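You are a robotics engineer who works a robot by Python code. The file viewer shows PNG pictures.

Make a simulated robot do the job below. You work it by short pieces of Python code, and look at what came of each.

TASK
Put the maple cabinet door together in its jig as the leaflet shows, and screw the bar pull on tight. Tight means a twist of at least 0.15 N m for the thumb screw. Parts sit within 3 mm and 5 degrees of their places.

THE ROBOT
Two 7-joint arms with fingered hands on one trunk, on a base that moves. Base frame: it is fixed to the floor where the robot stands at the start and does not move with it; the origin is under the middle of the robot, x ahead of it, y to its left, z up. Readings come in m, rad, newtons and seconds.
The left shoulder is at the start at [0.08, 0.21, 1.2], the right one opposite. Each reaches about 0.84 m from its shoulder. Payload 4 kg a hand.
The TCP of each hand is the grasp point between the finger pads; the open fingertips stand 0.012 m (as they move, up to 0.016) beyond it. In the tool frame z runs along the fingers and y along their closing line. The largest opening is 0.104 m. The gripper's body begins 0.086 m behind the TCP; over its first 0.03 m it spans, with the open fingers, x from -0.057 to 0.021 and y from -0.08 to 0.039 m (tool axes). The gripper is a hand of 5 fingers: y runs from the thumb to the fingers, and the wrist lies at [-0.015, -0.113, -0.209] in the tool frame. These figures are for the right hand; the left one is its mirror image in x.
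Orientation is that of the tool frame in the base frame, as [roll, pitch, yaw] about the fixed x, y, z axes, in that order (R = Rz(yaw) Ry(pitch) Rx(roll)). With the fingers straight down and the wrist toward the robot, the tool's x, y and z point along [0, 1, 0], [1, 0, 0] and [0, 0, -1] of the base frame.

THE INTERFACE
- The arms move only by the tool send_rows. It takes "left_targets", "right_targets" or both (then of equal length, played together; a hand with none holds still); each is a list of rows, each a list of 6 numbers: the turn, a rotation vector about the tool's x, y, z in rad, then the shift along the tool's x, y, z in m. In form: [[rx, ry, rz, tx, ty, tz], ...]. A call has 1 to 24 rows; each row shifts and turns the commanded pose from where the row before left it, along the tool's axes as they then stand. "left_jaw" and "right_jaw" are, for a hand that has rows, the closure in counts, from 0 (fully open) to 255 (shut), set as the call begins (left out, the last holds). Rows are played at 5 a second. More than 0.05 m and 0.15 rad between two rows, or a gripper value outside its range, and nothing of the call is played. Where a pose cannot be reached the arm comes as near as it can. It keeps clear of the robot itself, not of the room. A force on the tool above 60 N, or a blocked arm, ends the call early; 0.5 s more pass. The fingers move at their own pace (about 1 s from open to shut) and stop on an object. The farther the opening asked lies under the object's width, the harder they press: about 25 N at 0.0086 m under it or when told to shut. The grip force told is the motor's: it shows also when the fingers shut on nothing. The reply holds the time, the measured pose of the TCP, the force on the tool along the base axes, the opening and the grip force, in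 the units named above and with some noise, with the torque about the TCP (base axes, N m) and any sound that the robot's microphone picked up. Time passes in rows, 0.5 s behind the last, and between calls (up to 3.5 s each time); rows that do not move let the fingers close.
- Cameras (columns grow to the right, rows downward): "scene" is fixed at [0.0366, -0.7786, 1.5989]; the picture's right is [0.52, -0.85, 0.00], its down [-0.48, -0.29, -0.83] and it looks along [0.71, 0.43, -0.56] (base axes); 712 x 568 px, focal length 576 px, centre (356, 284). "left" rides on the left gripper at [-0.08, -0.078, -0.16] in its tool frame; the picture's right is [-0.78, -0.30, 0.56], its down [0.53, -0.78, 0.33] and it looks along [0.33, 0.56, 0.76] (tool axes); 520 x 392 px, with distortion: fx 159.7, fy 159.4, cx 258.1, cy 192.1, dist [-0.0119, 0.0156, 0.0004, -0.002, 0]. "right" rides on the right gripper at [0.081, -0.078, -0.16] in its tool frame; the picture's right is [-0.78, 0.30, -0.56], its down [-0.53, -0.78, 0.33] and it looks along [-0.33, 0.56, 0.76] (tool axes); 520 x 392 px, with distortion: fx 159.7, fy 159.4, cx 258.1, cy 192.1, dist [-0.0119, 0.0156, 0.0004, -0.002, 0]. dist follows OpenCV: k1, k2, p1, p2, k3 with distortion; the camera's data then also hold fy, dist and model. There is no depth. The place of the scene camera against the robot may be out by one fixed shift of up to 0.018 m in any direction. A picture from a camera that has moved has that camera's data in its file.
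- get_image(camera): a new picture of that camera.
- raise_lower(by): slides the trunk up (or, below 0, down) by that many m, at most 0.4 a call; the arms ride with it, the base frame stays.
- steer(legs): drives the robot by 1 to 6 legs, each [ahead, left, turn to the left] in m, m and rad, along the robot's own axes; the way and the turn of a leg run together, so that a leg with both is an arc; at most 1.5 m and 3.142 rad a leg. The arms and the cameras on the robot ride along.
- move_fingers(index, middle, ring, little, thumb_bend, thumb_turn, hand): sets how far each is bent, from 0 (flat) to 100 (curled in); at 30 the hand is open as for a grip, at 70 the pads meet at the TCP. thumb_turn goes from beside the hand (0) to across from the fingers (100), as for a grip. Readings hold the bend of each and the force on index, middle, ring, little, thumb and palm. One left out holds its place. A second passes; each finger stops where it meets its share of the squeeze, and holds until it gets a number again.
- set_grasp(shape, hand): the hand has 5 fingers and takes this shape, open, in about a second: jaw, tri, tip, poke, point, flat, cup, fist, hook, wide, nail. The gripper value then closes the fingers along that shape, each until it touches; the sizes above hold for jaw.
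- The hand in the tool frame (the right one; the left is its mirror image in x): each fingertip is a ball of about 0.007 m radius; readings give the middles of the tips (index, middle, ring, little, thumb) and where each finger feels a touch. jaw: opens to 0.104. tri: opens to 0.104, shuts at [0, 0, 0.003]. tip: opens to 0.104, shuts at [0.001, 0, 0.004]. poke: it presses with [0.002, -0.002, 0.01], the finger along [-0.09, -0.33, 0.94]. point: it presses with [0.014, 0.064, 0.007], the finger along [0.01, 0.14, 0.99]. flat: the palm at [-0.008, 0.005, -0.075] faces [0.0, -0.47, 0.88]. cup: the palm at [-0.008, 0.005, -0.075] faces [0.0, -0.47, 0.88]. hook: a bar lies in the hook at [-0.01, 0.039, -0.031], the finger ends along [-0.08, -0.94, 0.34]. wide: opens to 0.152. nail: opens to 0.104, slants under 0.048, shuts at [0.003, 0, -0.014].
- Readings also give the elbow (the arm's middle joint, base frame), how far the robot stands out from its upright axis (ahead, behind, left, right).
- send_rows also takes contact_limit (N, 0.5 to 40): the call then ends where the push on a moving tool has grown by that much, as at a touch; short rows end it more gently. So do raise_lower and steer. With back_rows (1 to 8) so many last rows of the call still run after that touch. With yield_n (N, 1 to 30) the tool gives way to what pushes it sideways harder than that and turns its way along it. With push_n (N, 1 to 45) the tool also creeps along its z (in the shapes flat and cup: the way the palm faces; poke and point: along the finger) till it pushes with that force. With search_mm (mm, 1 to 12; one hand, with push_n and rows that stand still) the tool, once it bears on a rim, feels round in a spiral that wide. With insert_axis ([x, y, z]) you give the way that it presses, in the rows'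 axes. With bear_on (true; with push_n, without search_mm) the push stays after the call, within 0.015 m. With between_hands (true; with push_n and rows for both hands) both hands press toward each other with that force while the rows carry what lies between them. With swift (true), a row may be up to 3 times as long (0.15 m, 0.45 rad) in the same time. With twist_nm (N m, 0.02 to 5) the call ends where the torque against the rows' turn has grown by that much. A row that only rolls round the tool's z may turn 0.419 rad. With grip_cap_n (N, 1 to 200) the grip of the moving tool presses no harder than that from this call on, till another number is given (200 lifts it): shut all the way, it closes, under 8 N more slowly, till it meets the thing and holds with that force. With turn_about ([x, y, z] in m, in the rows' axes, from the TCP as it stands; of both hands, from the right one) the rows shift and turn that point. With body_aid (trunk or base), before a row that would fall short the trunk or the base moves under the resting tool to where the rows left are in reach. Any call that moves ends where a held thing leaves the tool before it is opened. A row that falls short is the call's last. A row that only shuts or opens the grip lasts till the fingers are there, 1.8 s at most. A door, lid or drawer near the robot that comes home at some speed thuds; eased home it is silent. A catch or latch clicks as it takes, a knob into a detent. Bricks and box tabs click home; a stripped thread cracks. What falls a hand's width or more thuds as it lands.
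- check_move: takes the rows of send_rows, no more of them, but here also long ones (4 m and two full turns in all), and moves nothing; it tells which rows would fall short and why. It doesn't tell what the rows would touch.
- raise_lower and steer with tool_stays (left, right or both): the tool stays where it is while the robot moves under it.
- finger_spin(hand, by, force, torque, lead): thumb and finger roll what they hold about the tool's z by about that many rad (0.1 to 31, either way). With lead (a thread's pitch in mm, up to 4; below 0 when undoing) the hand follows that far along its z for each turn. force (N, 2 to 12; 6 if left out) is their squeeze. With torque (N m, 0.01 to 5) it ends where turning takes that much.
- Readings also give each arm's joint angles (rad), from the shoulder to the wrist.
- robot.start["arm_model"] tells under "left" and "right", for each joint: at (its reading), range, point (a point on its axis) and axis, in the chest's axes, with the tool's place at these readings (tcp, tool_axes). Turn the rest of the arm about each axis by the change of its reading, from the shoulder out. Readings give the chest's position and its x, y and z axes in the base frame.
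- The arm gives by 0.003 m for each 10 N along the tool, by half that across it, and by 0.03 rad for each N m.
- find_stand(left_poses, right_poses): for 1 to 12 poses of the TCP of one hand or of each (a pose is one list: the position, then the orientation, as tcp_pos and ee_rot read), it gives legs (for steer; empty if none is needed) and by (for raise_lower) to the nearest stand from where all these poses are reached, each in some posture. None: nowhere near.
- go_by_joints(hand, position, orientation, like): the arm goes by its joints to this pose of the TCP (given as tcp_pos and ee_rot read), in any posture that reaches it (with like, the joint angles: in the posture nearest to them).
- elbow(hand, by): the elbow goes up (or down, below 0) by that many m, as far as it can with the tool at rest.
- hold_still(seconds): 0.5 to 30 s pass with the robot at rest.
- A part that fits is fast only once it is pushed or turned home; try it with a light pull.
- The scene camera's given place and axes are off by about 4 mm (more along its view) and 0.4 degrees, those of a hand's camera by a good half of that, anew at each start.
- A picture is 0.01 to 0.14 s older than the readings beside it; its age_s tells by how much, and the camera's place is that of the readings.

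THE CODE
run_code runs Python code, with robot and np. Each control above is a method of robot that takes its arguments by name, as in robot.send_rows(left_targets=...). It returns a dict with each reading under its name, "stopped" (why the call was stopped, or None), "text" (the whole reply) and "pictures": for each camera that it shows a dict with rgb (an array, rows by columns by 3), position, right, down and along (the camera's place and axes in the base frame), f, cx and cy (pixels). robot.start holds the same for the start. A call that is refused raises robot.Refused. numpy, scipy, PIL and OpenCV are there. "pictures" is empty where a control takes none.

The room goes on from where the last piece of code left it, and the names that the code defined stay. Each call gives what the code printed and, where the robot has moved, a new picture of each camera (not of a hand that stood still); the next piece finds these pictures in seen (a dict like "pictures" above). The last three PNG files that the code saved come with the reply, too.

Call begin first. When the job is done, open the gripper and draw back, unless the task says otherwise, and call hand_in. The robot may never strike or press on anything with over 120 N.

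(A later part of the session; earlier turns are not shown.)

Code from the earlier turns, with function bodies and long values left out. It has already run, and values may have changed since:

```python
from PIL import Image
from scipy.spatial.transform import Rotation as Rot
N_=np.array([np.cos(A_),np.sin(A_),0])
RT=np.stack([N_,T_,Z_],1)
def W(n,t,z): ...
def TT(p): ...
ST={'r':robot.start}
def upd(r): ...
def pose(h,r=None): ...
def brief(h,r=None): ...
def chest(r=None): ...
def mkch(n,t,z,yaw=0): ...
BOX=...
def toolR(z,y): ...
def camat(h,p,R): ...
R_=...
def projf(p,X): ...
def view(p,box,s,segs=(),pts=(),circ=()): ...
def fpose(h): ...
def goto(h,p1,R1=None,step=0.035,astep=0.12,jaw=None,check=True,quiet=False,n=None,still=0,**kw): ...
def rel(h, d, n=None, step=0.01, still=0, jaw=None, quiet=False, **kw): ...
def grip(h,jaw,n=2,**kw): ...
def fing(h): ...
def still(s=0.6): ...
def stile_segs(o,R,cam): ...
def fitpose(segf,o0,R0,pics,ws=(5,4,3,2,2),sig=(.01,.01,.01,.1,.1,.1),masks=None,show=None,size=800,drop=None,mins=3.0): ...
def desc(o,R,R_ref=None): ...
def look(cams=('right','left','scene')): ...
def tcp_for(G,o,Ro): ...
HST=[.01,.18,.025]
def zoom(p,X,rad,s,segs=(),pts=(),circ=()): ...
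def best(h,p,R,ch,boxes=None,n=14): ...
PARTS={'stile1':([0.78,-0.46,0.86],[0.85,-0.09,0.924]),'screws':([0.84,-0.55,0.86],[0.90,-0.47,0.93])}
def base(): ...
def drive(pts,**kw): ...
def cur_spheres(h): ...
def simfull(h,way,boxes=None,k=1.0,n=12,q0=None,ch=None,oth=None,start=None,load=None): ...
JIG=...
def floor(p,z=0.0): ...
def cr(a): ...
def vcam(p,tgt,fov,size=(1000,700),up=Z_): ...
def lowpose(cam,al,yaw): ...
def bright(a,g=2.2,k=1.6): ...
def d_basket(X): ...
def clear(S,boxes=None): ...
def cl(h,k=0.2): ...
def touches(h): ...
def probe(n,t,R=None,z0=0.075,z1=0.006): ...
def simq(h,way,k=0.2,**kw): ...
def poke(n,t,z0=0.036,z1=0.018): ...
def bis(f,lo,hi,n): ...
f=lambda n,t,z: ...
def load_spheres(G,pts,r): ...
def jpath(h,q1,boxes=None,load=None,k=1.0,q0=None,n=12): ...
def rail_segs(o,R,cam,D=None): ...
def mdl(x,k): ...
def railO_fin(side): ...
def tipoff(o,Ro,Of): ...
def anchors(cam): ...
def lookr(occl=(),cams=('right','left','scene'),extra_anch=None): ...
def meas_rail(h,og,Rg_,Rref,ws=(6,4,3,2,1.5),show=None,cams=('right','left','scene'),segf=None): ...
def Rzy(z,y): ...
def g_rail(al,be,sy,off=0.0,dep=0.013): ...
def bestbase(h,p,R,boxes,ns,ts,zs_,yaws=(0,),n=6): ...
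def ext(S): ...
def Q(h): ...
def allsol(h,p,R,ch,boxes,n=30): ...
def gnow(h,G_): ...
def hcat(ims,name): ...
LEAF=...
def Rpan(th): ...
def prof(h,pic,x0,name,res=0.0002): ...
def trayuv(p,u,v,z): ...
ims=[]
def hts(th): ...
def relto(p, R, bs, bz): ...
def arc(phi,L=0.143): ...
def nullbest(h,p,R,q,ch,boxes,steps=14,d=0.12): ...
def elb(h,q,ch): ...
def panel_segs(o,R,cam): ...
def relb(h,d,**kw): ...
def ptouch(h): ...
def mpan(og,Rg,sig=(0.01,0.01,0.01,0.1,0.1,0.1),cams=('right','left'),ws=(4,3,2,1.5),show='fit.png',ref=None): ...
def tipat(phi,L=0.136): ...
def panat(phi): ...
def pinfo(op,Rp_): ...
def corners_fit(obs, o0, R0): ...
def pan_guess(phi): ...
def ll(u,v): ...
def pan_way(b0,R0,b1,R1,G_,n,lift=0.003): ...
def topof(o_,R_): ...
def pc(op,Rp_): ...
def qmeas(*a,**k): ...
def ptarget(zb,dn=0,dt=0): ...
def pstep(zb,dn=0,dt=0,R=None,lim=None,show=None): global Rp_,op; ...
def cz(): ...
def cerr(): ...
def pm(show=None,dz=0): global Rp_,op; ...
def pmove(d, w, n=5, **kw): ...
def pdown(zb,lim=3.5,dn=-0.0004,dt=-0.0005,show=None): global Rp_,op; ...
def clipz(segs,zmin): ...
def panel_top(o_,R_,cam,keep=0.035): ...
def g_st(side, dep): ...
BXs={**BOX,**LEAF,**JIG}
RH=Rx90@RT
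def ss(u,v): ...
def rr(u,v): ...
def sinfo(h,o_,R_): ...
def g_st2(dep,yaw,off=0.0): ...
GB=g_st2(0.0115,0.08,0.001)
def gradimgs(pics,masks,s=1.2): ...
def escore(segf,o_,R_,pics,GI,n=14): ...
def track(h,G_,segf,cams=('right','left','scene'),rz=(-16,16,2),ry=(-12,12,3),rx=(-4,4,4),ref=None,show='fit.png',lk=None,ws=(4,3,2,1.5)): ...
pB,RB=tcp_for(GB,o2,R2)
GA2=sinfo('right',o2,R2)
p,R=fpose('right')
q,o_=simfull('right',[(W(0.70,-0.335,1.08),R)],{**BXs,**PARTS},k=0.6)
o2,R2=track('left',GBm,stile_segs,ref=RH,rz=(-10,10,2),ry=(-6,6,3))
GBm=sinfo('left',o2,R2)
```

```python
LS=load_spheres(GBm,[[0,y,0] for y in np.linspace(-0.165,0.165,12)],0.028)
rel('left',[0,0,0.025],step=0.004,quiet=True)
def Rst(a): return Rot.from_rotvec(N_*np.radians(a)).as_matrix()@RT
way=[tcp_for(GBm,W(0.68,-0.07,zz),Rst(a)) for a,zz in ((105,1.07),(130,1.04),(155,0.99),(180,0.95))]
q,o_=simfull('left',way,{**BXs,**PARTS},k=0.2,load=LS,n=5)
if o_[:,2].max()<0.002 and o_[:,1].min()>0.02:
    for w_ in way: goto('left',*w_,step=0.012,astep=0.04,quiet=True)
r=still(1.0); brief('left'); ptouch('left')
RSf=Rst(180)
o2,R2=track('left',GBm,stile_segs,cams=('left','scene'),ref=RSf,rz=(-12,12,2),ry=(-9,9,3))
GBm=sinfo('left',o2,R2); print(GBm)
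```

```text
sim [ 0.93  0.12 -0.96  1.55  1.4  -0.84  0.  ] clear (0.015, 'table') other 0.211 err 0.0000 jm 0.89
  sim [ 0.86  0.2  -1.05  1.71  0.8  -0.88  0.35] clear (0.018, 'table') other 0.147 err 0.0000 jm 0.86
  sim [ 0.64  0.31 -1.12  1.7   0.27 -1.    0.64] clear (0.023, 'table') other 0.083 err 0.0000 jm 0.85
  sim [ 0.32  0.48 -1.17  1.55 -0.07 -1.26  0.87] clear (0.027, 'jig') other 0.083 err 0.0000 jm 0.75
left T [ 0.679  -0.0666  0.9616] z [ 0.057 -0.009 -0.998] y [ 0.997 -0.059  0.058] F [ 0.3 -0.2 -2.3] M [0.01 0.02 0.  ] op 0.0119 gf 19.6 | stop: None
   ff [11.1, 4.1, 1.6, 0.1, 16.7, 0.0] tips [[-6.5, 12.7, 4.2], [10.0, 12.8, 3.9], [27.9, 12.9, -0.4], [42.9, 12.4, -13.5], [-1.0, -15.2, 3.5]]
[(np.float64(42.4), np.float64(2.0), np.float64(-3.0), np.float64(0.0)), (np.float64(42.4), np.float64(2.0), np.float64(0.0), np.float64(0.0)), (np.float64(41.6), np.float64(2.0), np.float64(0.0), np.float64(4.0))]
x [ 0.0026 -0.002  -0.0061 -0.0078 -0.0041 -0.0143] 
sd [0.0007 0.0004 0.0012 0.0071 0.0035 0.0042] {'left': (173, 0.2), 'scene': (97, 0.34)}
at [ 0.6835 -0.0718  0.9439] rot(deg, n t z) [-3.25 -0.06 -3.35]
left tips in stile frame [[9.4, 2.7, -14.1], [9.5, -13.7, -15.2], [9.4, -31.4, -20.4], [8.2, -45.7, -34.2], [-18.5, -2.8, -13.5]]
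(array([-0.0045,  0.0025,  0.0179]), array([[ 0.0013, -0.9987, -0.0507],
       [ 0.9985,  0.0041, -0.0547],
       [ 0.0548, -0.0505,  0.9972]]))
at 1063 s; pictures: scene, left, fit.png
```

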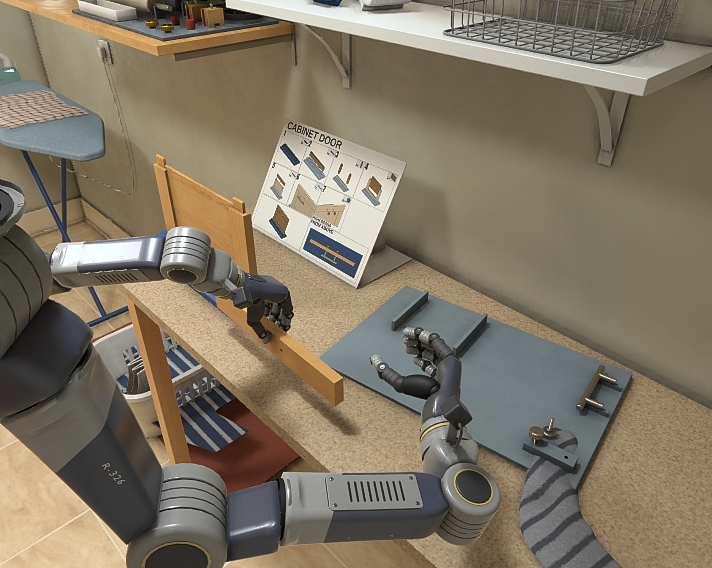

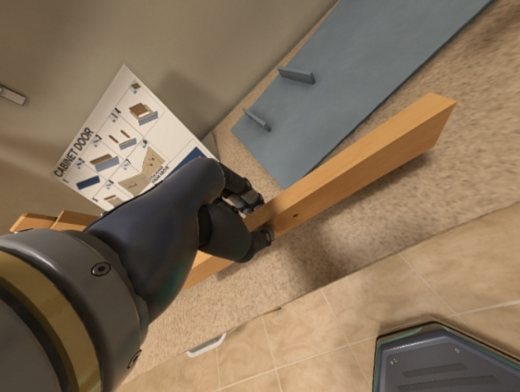

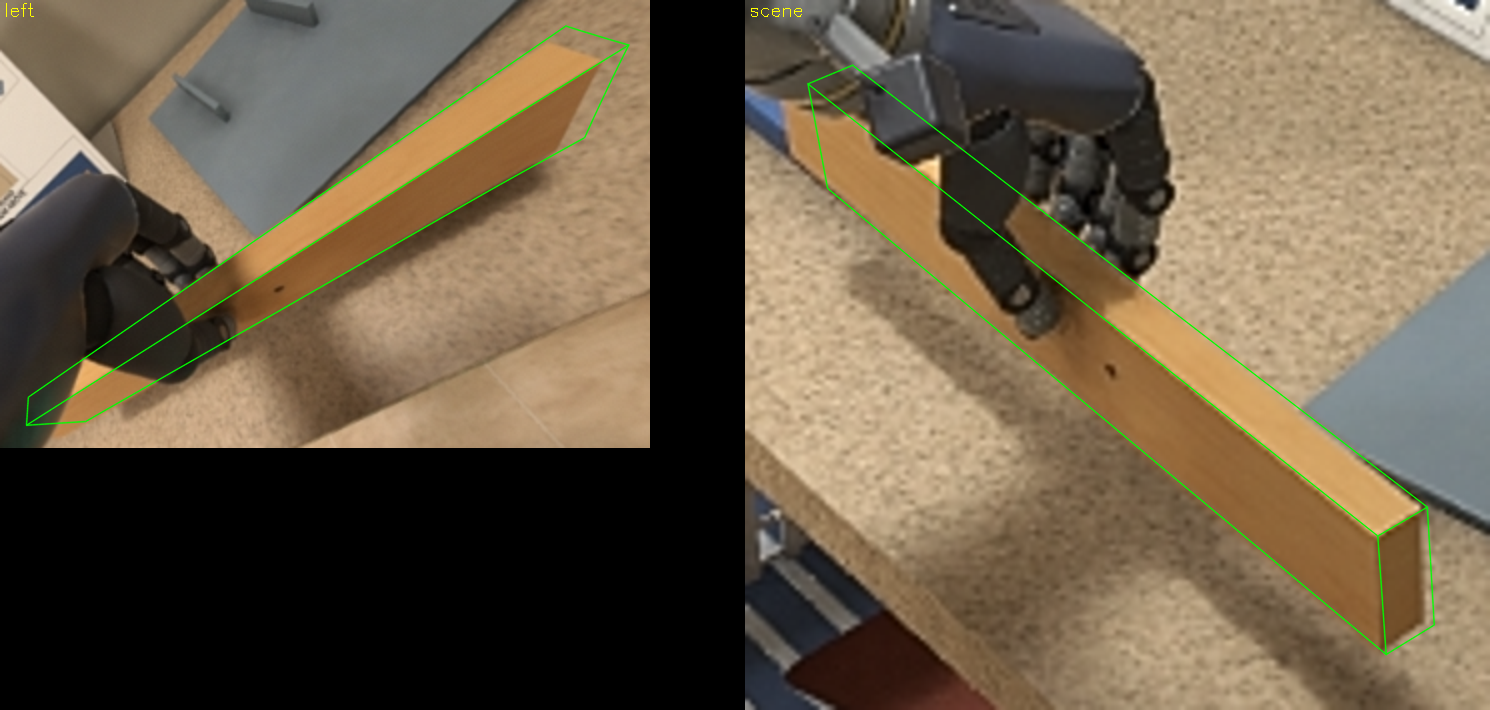

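```python
import inspect
print(BOX); print(JIG); print(LEAF); print(PARTS)
print(RSf)
print(GBm)
print(base(),chest())
print(np.round(Q('left'),2),np.round(Q('right'),2))
```

```text
{'wall': ([1.195, -3, 0], [2, 3, 3]), 'rwall': ([-3, -2, 0], [2, -0.88, 3]), 'table': ([0.575, -0.86, 0.74], [1.19, 0.545, 0.862]), 'wshelf': ([0.97, -0.48, 1.395], [1.2, 0.47, 1.7]), 'woodshelf': ([0.81, 0.475, 1.295], [1.2, 1.4, 1.55]), 'legFL': ([0.635, 0.455, 0], [0.69, 0.51, 0.83]), 'legBL': ([1.09, 0.455, 0], [1.15, 0.51, 0.83]), 'iron': ([0.65, 1.25, 0.7], [1.19, 2.5, 0.9]), 'ironleg': ([0.68, 1.5, 0], [1.1, 2.3, 0.8])}
{'jig': ([0.711, 0.1, 0.86], [0.841, 0.52, 0.882]), 'jigw': ([0.746, 0.11, 0.86], [0.806, 0.51, 0.906]), 'bst': ([0.766, 0.13, 0.86], [0.787, 0.49, 0.933]), 'lrail': ([0.766, 0.44, 0.93], [0.787, 0.49, 1.114]), 'rrail': ([0.766, 0.131, 0.93], [0.788, 0.182, 1.114]), 'door': ([0.766, 0.131, 0.93], [0.788, 0.491, 1.114])}
{'leaf': ([0.985, 0.03, 0.86], [1.19, 0.455, 1.0]), 'leaf2': ([1.05, 0.03, 0.86], [1.19, 0.455, 1.14]), 'brL': ([1.0, 0.28, 1.22], [1.2, 0.3, 1.4]), 'brR': ([1.0, -0.375, 1.22], [1.2, -0.355, 1.4])}
{'screws': ([0.84, -0.55, 0.86], [0.9, -0.47, 0.93]), 'pull': ([0.98, -0.55, 0.86], [1.12, -0.46, 0.9]), 'tray': ([0.76, -0.6, 0.86], [1.15, -0.02, 0.893])}
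[[ 0.9664 -0.2571 -0.    ]
 [-0.2571 -0.9664 -0.    ]
 [ 0.      0.     -1.    ]]
(array([-0.0045,  0.0025,  0.0179]), array([[ 0.0013, -0.9987, -0.0507],
       [ 0.9985,  0.0041, -0.0547],
       [ 0.0548, -0.0505,  0.9972]]))
[ 0.1778 -0.0835 -0.005 ] (array([ 0.1504, -0.1264,  1.3671]), array([[ 0.966 ,  0.2584,  0.0023],
       [-0.2584,  0.966 , -0.0014],
       [-0.0026,  0.0008,  1.    ]]))
[ 0.34  0.48 -1.18  1.56 -0.07 -1.25  0.87] [ 0.77  0.48 -0.23  0.91  1.76 -1.54 -0.28]
at 1063 s; pictures: none, as the robot has not moved
```

```python
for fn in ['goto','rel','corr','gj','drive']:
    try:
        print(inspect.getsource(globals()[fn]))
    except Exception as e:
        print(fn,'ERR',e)
pics,masks=look()
for k in pics: Image.fromarray(pics[k]['rgb']).save('cur_%s.png'%k) if isinstance(pics,dict) else None
print(type(pics))
```

```text
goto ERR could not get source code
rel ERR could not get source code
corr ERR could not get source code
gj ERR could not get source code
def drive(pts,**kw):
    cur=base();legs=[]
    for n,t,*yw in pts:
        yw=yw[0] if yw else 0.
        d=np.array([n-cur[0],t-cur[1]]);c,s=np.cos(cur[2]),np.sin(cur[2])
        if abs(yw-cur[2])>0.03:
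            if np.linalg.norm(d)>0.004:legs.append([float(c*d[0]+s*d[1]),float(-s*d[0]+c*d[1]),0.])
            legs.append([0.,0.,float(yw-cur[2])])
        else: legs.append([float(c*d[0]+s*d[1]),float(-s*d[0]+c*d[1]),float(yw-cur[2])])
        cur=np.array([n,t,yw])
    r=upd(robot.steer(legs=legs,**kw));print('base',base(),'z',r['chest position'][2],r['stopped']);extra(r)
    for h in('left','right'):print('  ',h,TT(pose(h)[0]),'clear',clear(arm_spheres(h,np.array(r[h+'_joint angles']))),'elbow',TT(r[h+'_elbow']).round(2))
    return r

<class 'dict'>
at 1063 s; pictures: cur_right.png, cur_left.png, cur_scene.png
```

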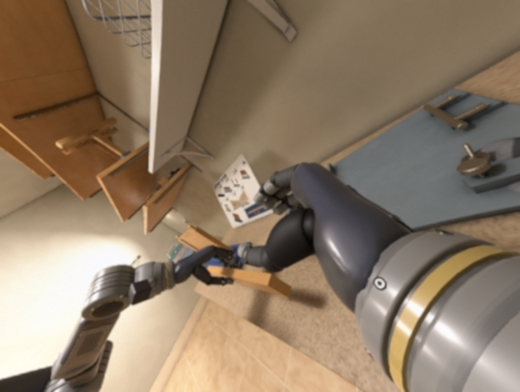

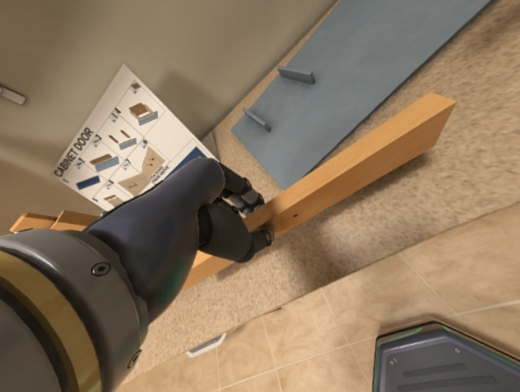

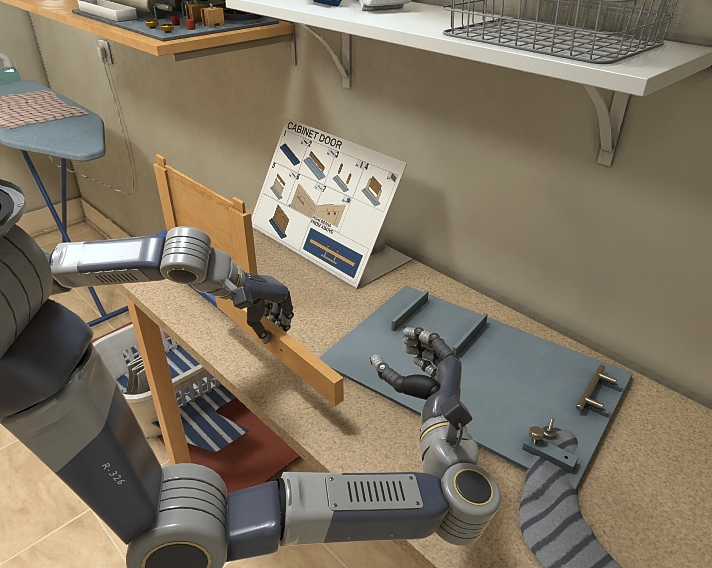

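```python
print(brief(ST['r']) if 'brief' in globals() else '')
Gg=(np.array([-0.002,0.0003,0.0117]),GBm[1])
o_,R_=gnow('left',Gg)
print(TT(o_), np.round(RT.T@R_ if RT.shape==(3,3) else R_,3))
ims=[]
for k,s in (('right',5),('scene',3)):
    ims.append(zoom(pics[k],o_,70 if k=='right' else 130,s,segs=stile_segs(o_,R_,pics[k]['position'])))
hcat(ims,'z.png')
Image.fromarray(view(pics['left'],(150,60,500,320),4,segs=stile_segs(o_,R_,pics['left']['position']))).save('z2.png')
```

```text
Traceback (most recent call last):
  File "code206", line 1, in <module>
    print(brief(ST['r']) if 'brief' in globals() else '')
          ~~~~~^^^^^^^^^
TypeError: unsupported operand type(s) for +: 'dict' and 'str'
at 1063 s; pictures: none, as the robot has not moved
```

```python
Gg=(np.array([-0.002,0.0003,0.0117]),GBm[1])
o_,R_=gnow('left',Gg)
print(TT(o_), np.round(R_,3)); print(RT)
ims=[]
for k,s in (('right',5),('scene',3)):
    ims.append(zoom(pics[k],o_,70 if k=='right' else 130,s,segs=stile_segs(o_,R_,pics[k]['position'])))
hcat(ims,'z.png')
Image.fromarray(view(pics['left'],(150,60,500,320),4,segs=stile_segs(o_,R_,pics['left']['position']))).save('z2.png')
print(touches('left'))
```

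```text
[ 0.6811 -0.0692  0.9499] [[ 0.95  -0.313 -0.015]
 [-0.313 -0.948 -0.055]
 [ 0.003  0.057 -0.998]]
[[ 0.9664  0.2571  0.    ]
 [-0.2571  0.9664  0.    ]
 [ 0.      0.      1.    ]]
Traceback (most recent call last):
  File "code207", line 6, in <module>
    ims.append(zoom(pics[k],o_,70 if k=='right' else 130,s,segs=stile_segs(o_,R_,pics[k]['position'])))
               ~~~~^^^^^^^^^^^^^^^^^^^^^^^^^^^^^^^^^^^^^^^^^^^^^^^^^^^^^^^^^^^^^^^^^^^^^^^^^^^^^^^^^^^
  File "code30", line 6, in zoom
    uv=projf(p,X)[0];return view(p,(uv[0]-rad,uv[1]-rad,uv[0]+rad,uv[1]+rad),s,segs,pts,circ)
                            ~~~~^^^^^^^^^^^^^^^^^^^^^^^^^^^^^^^^^^^^^^^^^^^^^^^^^^^^^^^^^^^^^
  File "code18", line 8, in view
    for a,b in segs:
        ^^^
TypeError: cannot unpack non-iterable NoneType object
at 1063 s; pictures: none, as the robot has not moved
```

```python
def vs(segs): return [s for s in segs if s is not None]
ims=[]
for k,s in (('right',5),('scene',3)):
    ims.append(zoom(pics[k],o_,70 if k=='right' else 130,s,segs=vs(stile_segs(o_,R_,pics[k]['position']))))
hcat(ims,'z.png')
Image.fromarray(view(pics['left'],(150,60,500,320),4,segs=vs(stile_segs(o_,R_,pics['left']['position'])))).save('z2.png')
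print(touches('left'))
print(HST)
```

```text
[(0, [0.6864, -0.0732, 0.9585]), (1, [0.6875, -0.0566, 0.9586]), (2, [0.6882, -0.039, 0.961]), (4, [0.6684, -0.0672, 0.9582])]
[0.01, 0.18, 0.025]
at 1063 s; pictures: z.png, z2.png
```

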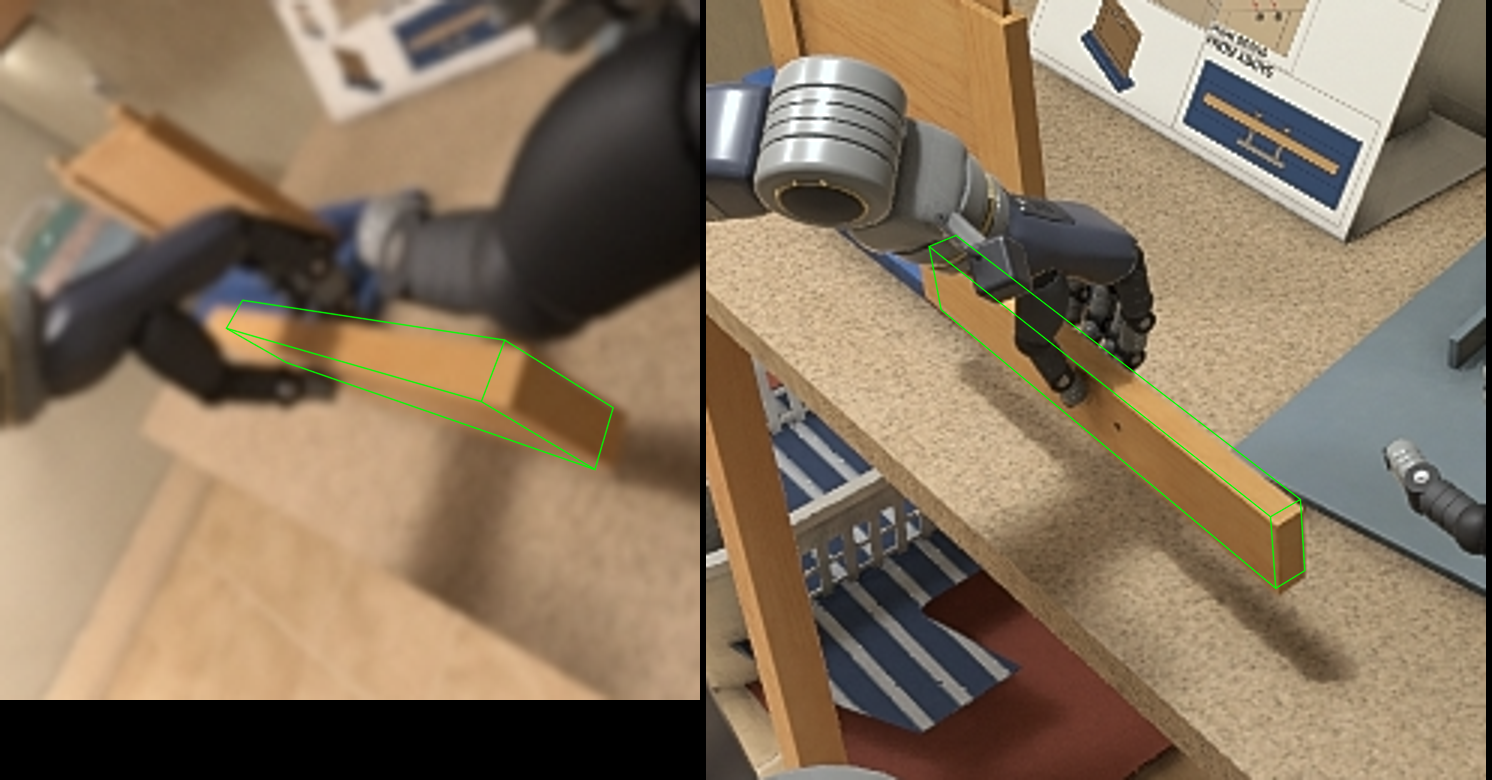

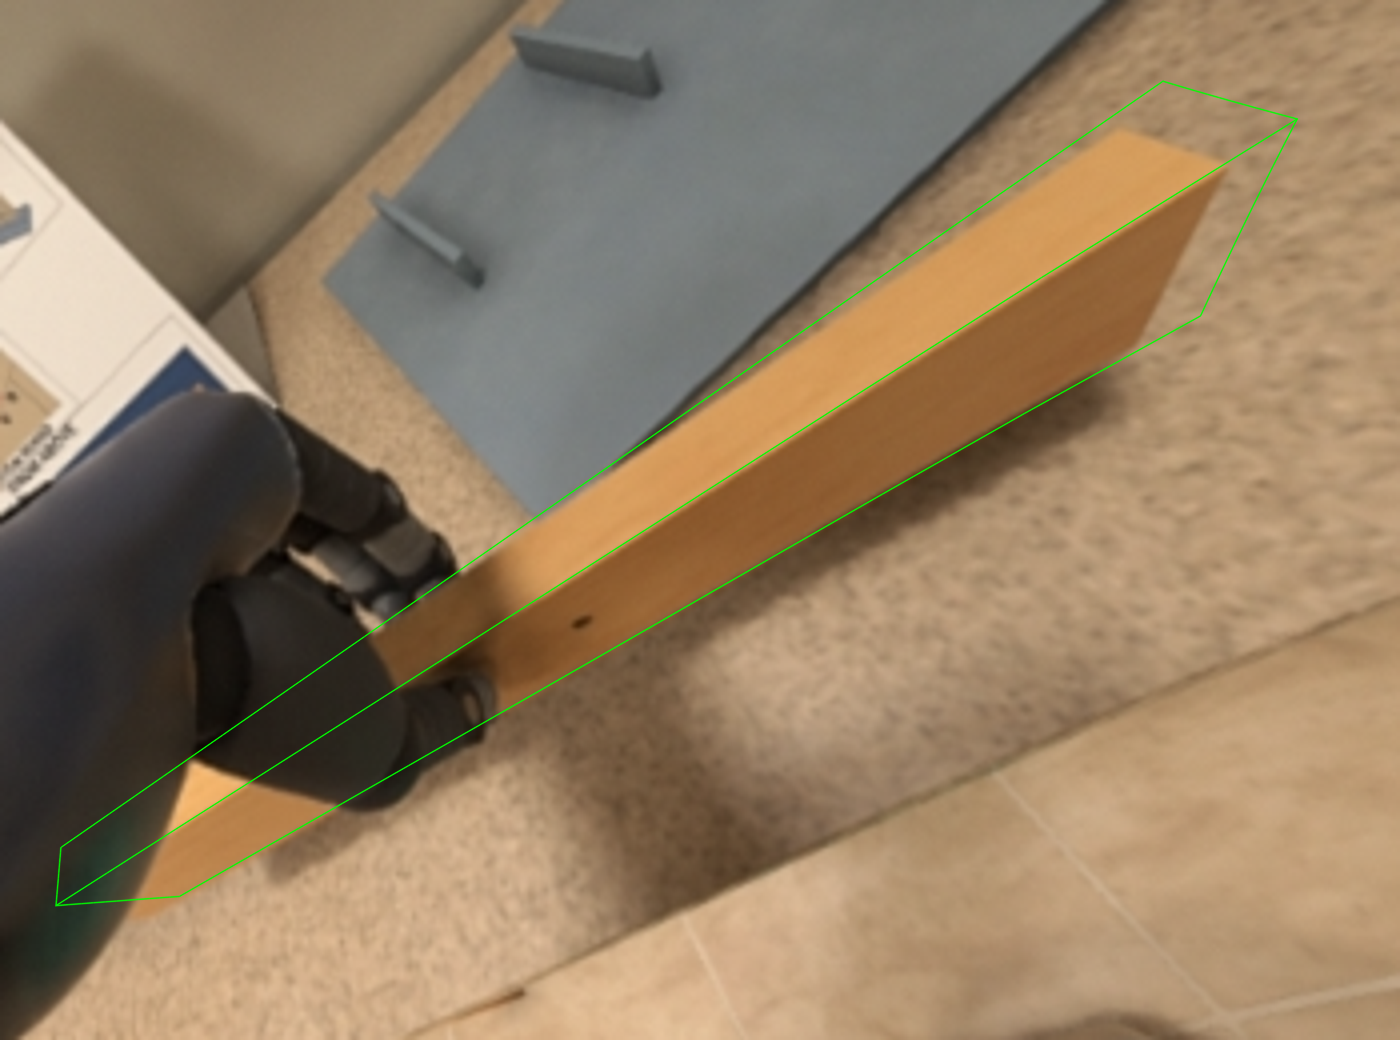

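```python
def unz(p,X,rad,s,xy,off=0):
    uv=projf(p,X)[0]; x0,y0=int(uv[0]-rad),int(uv[1]-rad)
    return (x0+(xy[0]-off+.5)/s-.5, y0+(xy[1]+.5)/s-.5)
def unv(box,s,xy): return (box[0]+(xy[0]+.5)/s-.5, box[1]+(xy[1]+.5)/s-.5)
obs=[(pics['left'],unv((150,60),4,(1118,128)),(.01,.18,-.025)),(pics['left'],unv((150,60),4,(1226,167)),(-.01,.18,-.025)),(pics['left'],unv((150,60),4,(1140,343)),(-.01,.18,.025)),
 (pics['left'],unv((150,60),4,(582,622)),(-.01,.038,-.002)),
 (pics['scene'],unz(pics['scene'],o_,130,3,(1279,523),706),(-.01,.18,-.025)),(pics['scene'],unz(pics['scene'],o_,130,3,(1280,594),706),(-.01,.18,.025)),(pics['scene'],unz(pics['scene'],o_,130,3,(1117,427),706),(-.01,.038,-.002)),
 (pics['right'],unz(pics['right'],o_,70,5,(520,342)),(.01,.18,-.025)),(pics['right'],unz(pics['right'],o_,70,5,(610,468)),(-.01,.18,.025))]
o1,R1=corners_fit(obs,o_,R_); desc(o1,R1,RSf)
o2,R2=fitpose(stile_segs,o1,R1,pics,ws=(2,2,1.5,1.5),masks=masks,show='fit.png'); desc(o2,R2,RSf)
GB=sinfo('left',o2,R2); print(GB)
```

```text
res [-1.1 -0.1  0.9  0.2  0.6 -0.4 -0.8  0.6 -1.2  0.8 -0.4 -0.4  0.6 -0.   1.3 -0.4  0.5 -1. ]
at [ 0.6809 -0.0663  0.9494] rot(deg, n t z) [-0.34 -1.17 -1.77]
x [ 0.0011  0.0001 -0.0024 -0.0046  0.0195 -0.0031] 
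sd [0.0006 0.0002 0.001  0.006  0.0033 0.0034] {'right': (32, 1.14), 'left': (163, 0.16), 'scene': (98, 0.14)}
at [ 0.6819 -0.0662  0.947 ] rot(deg, n t z) [-0.62 -0.05 -1.94]
left tips in stile frame [[11.1, 7.9, -11.0], [11.6, -8.6, -11.4], [11.9, -26.5, -15.8], [11.0, -41.4, -28.9], [-16.7, 1.7, -10.2]]
(array([0.001 , 0.0008, 0.0146]), array([[ 0.0259, -0.9997, -0.0048],
       [ 0.9981,  0.0261, -0.0562],
       [ 0.0563, -0.0034,  0.9984]]))
at 1063 s; pictures: fit.png
```

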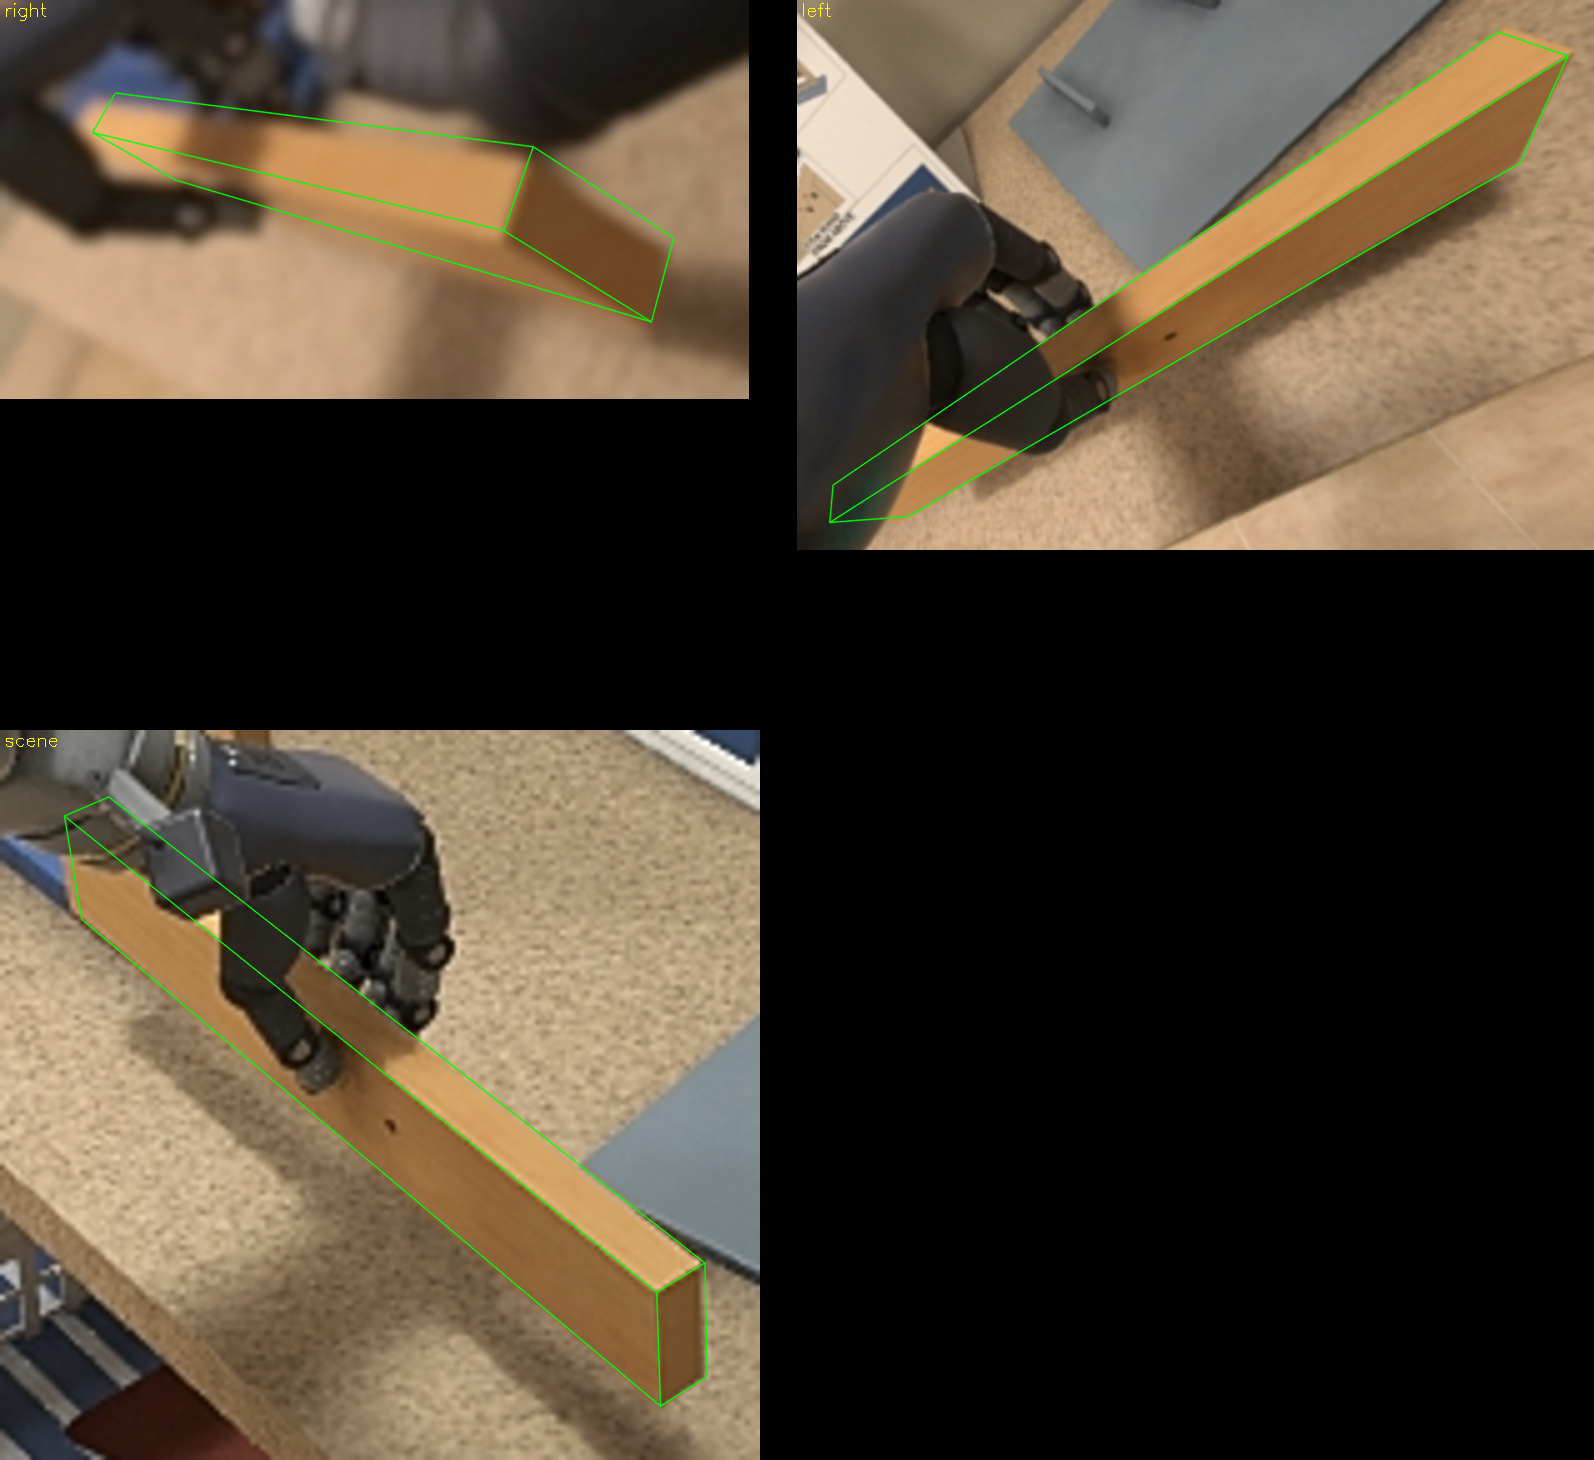

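```python
OSf=W(0.7767,0.3111,1.1145)
pS,RS_=tcp_for(GB,OSf,RSf); print(TT(pS))
BX2={**BOX,**LEAF,**{k:v for k,v in JIG.items()}}
for dz in (0.0,0.04):
    res=bestbase('left',pS+[0,0,dz],RS_,{**BOX,**LEAF},[0.2,0.26,0.32],[0.05,0.15,0.25,0.31],[1.37,1.41,1.455],n=6)
    print(dz); 
    for r_ in res[:8]: print(r_)
```

```text
[0.775 0.31  1.129]
0.0
(0.54, 0.26, 0.05, 1.455, 0, 0.54, (0.137, 'woodshelf'))
(0.52, 0.32, 0.05, 1.455, 0, 0.52, (0.137, 'woodshelf'))
(0.5, 0.32, 0.05, 1.41, 0, 0.5, (0.137, 'woodshelf'))
(0.4, 0.2, 0.05, 1.455, 0, 0.4, (0.137, 'woodshelf'))
(0.36, 0.26, 0.05, 1.41, 0, 0.36, (0.137, 'woodshelf'))
(0.26, 0.32, 0.05, 1.37, 0, 0.26, (0.137, 'woodshelf'))
(0.22, 0.2, 0.05, 1.41, 0, 0.22, (0.137, 'woodshelf'))
(0.22, 0.26, 0.15, 1.455, 0, 0.22, (0.137, 'woodshelf'))
0.04
(0.5, 0.32, 0.05, 1.455, 0, 0.5, (0.118, 'woodshelf'))
(0.43, 0.2, 0.05, 1.37, 0, 0.43, (0.118, 'woodshelf'))
(0.39, 0.26, 0.05, 1.455, 0, 0.39, (0.118, 'woodshelf'))
(0.38, 0.26, 0.05, 1.37, 0, 0.38, (0.118, 'woodshelf'))
(0.31, 0.32, 0.05, 1.37, 0, 0.31, (0.118, 'woodshelf'))
(0.29, 0.2, 0.15, 1.37, 0, 0.29, (0.118, 'woodshelf'))
(0.28, 0.2, 0.05, 1.455, 0, 0.28, (0.118, 'woodshelf'))
(0.26, 0.32, 0.05, 1.41, 0, 0.26, (0.118, 'woodshelf'))
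at 1063 s; pictures: none, as the robot has not moved
```

```python
r=upd(robot.raise_lower(by=1.455-chest()[0][2])); print(r['stopped'],chest()[0]); 
BS=(0.27,0.05,0)
pL,RL=relto(pS+[0,0,0.055],RS_,BS,1.455); print(TT(pL))
LD=load_spheres(GB,[[0,y,z] for y in np.linspace(-.17,.17,9) for z in (-.012,.012)],0.017)
q,rows=simfull('left',[(W(0.68,-0.067,1.13),pose('left')[1]),(pL,RL)],BXs,load=LD); print(np.round(q,2),rows)
pO=W(0.845,0.09,1.125); RO=toolR([-0.04,0.76,-0.65],[0.40,0.61,0.69])
print(best('right',pO,RO,mkch(0.27,0.05,1.455),BXs))
print(TT(camat('right',pO,RO)['position']))
print(touches('left'))
```

```text
None [ 0.1509 -0.1271  1.4539]
[0.6848 0.1735 1.1829]
  sim [ 0.27  0.63 -1.1   1.7   0.06 -1.49  0.84] clear (0.066, 'rrail') other 0.080 err 0.0002 jm 0.52
  sim [ 0.96  0.61 -0.96  1.9   0.44 -1.49  0.21] clear (0.049, 'rrail') other 0.098 err 0.0000 jm 0.51
[ 0.96  0.61 -0.96  1.9   0.44 -1.49  0.21] [[0.066  0.0804 0.0002 0.517 ]
 [0.049  0.0977 0.     0.5128]]
(array([ 0.2164,  0.7475, -0.6748,  0.7008, -1.1347,  1.1397,  1.7134]), 0.67, (0.107, 'rrail'), array([ 0.53, -0.21,  1.23]))
[ 0.7469 -0.0587  1.2021]
[(0, [0.6871, -0.0745, 1.0466]), (1, [0.6886, -0.0581, 1.0463]), (2, [0.6884, -0.0405, 1.05]), (4, [0.6683, -0.0681, 1.0462])]
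at 1064 s; pictures: scene, right, left
```

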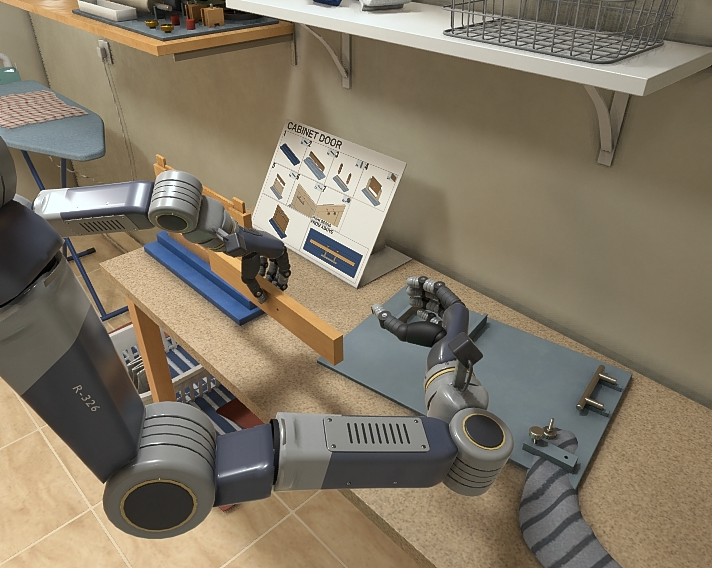

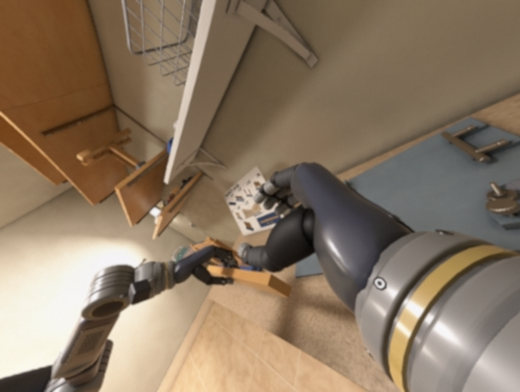

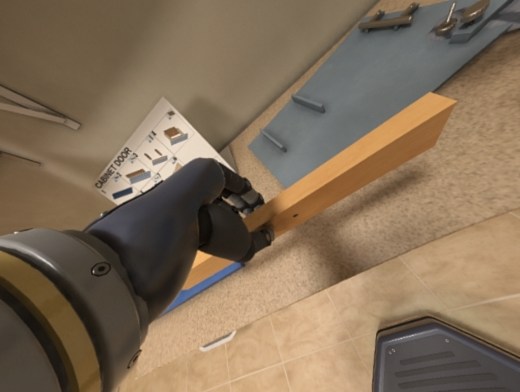

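```python
goto('left',W(0.68,-0.03,1.13),pose('left')[1],step=0.012,quiet=True)
goto('left',pL,RL,step=0.014,still=3)
print(touches('left'))
pR,RR=relto(W(0.845,0.04,1.11),RO,BS,1.455); print(TT(pR), TT(pose('right')[0]))
q,rows=simfull('right',[(pR,RR)],BXs); print(np.round(q,2),rows)
```

```text
left T [0.6843 0.174  1.1831] z [ 0.054 -0.    -0.999] y [ 0.998 -0.026  0.054] F [-1.   0.3 -1.9] M [ 0.04 -0.05  0.01] op 0.0118 gf 18.9 | stop: None
  > left_mean force (n t z) [ 0.01 -0.03 -2.1 ]
[(0, [0.6924, 0.1659, 1.1786]), (1, [0.6929, 0.1842, 1.1801]), (2, [0.693, 0.2021, 1.1837]), (3, [0.6928, 0.2167, 1.197]), (4, [0.6732, 0.1736, 1.1796])]
[ 0.753  -0.0961  1.1095] [ 0.6991 -0.3349  1.169 ]
  sim [ 0.2   0.72 -0.36  0.63  1.76 -1.33 -1.46] clear (0.18, 'rrail') other 0.207 err 0.0000 jm 0.48
[ 0.2   0.72 -0.36  0.63  1.76 -1.33 -1.46] [[0.18   0.2069 0.     0.4762]]
at 1070 s; pictures: scene, left
```

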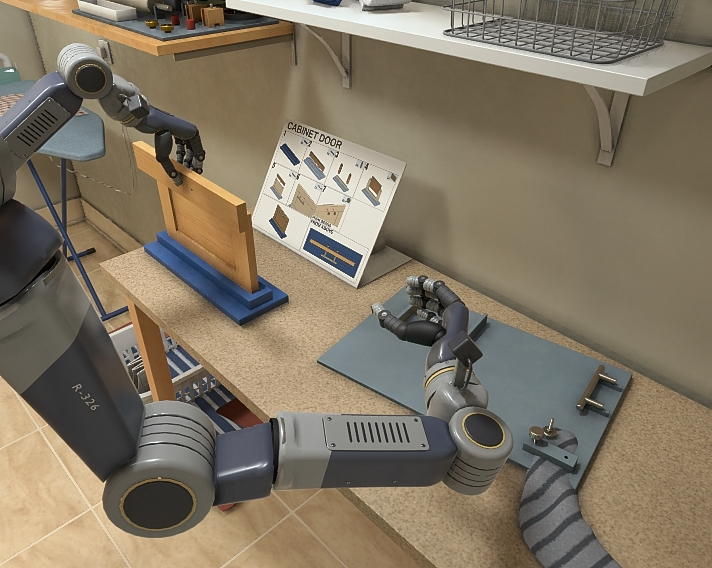

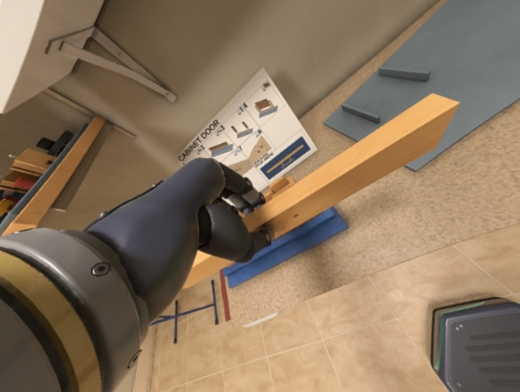

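```python
goto('right',pR,RR,step=0.025)
r=drive([(0.27,0.05)])
print(touches('left'))
```

```text
right T [ 0.752  -0.0945  1.1091] z [-0.037  0.759 -0.65 ] y [0.393 0.61  0.688] F [ 0.  -0.4  0.2] M [0.   0.03 0.04] op 0.0513 gf 0.0 | stop: None
base [0.2704 0.0517 0.005 ] z 1.4549 None
   left [0.7743 0.3095 1.1814] clear (0.112, 'woodshelf') elbow [0.42 0.4  1.2 ]
   right [0.8428 0.0409 1.1072] clear (0.204, 'leaflet') elbow [ 0.52 -0.2   1.21]
[(0, [0.7825, 0.3024, 1.1776]), (1, [0.7833, 0.3184, 1.1789]), (2, [0.7812, 0.337, 1.1815]), (4, [0.7631, 0.3103, 1.1777])]
at 1075 s; pictures: scene, right, left
```

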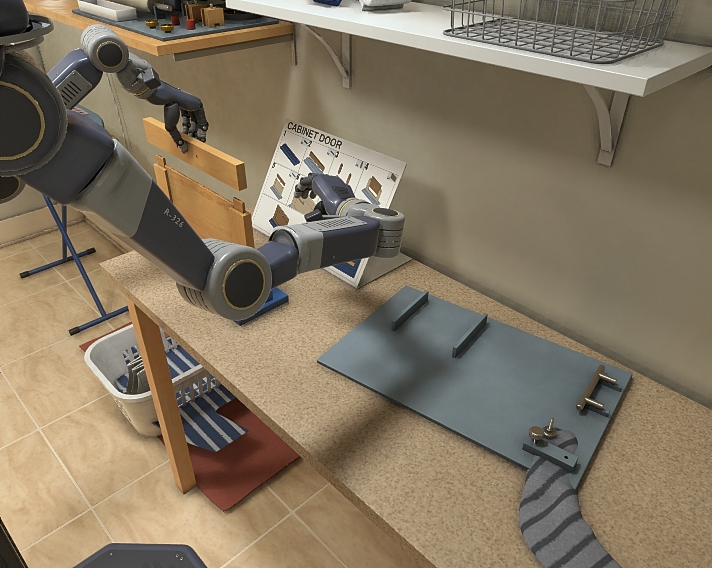

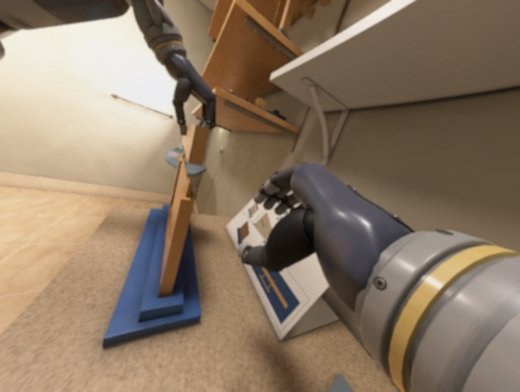

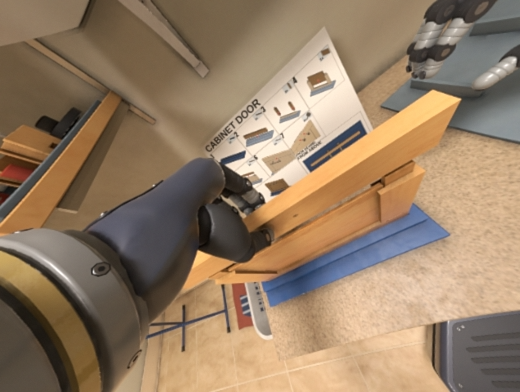

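```python
BXt={**BXs,'top':([0.76,0.125,1.09],[0.795,0.495,1.2])}
p,R=pose('right'); p1=p+W(0.005,0.085,-0.03)-W(0,0,0)
print(TT(camat('right',p1,R)['position']))
q,rows=simfull('right',[(p1,R)],BXt)
```

```text
[ 0.75   -0.0232  1.1538]
  sim [-0.03  0.78 -0.3   0.41  1.85 -1.19 -1.63] clear (0.043, 'rrail') other 0.135 err 0.0002 jm 0.37
at 1075 s; pictures: none, as the robot has not moved
```

```python
goto('right',p1,R,step=0.02,still=2)
og,Rg=gnow('left',GB)
o,Ro=meas_rail('left',og,Rg,RSf,ws=(3,2,1.5,1.5),show='fit.png',segf=stile_segs)
G1=sinfo('left',o,Ro)
def ends(o,Ro):
    for s,nm,tt in ((1,'right',0.1568),(-1,'left',0.4655)):
        print(nm,'mortise mouth off (n,t,z over tenon top) mm',((TT(o+Ro@[0,s*.1543,.025])-[0.7767,tt,1.1135])*1000).round(1))
ends(o,Ro)
cz()
```

```text
right T [0.8477 0.1239 1.0805] z [-0.041  0.76  -0.648] y [0.394 0.609 0.689] F [-0.5 -0.8 -0.1] M [ 0.02 -0.03  0.  ] op 0.0513 gf 0.1 | stop: None
  > left_mean force (n t z) [ 0.01 -0.16 -2.26]
  refcam [-1.2 -1.1  0.1  0.3 -0.3  1.2] 331 0.23
  refcam [-0.   0.2  0.8 -0.6 -0.3  0.6] 369 0.36
x [-0.0022  0.0007  0.0031  0.0161 -0.004   0.0109] 
sd [0.0002 0.0002 0.0003 0.0022 0.0035 0.0015] {'right': (42, 0.36), 'left': (126, 0.26), 'scene': (93, 0.19)}
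at [0.7738 0.3107 1.17  ] rot(deg, n t z) [ 0.76 -0.25  0.8 ]
left tips in stile frame [[13.1, 8.8, -8.3], [14.2, -7.8, -8.3], [13.8, -25.6, -12.4], [13.8, -41.0, -25.1], [-14.5, 2.1, -7.1]]
right mortise mouth off (n,t,z over tenon top) mm [-0.7 -0.  29.5]
left mortise mouth off (n,t,z over tenon top) mm [-5.  -0.2 33.6]
at 1077 s; pictures: scene, right, fit.png, z.png
```

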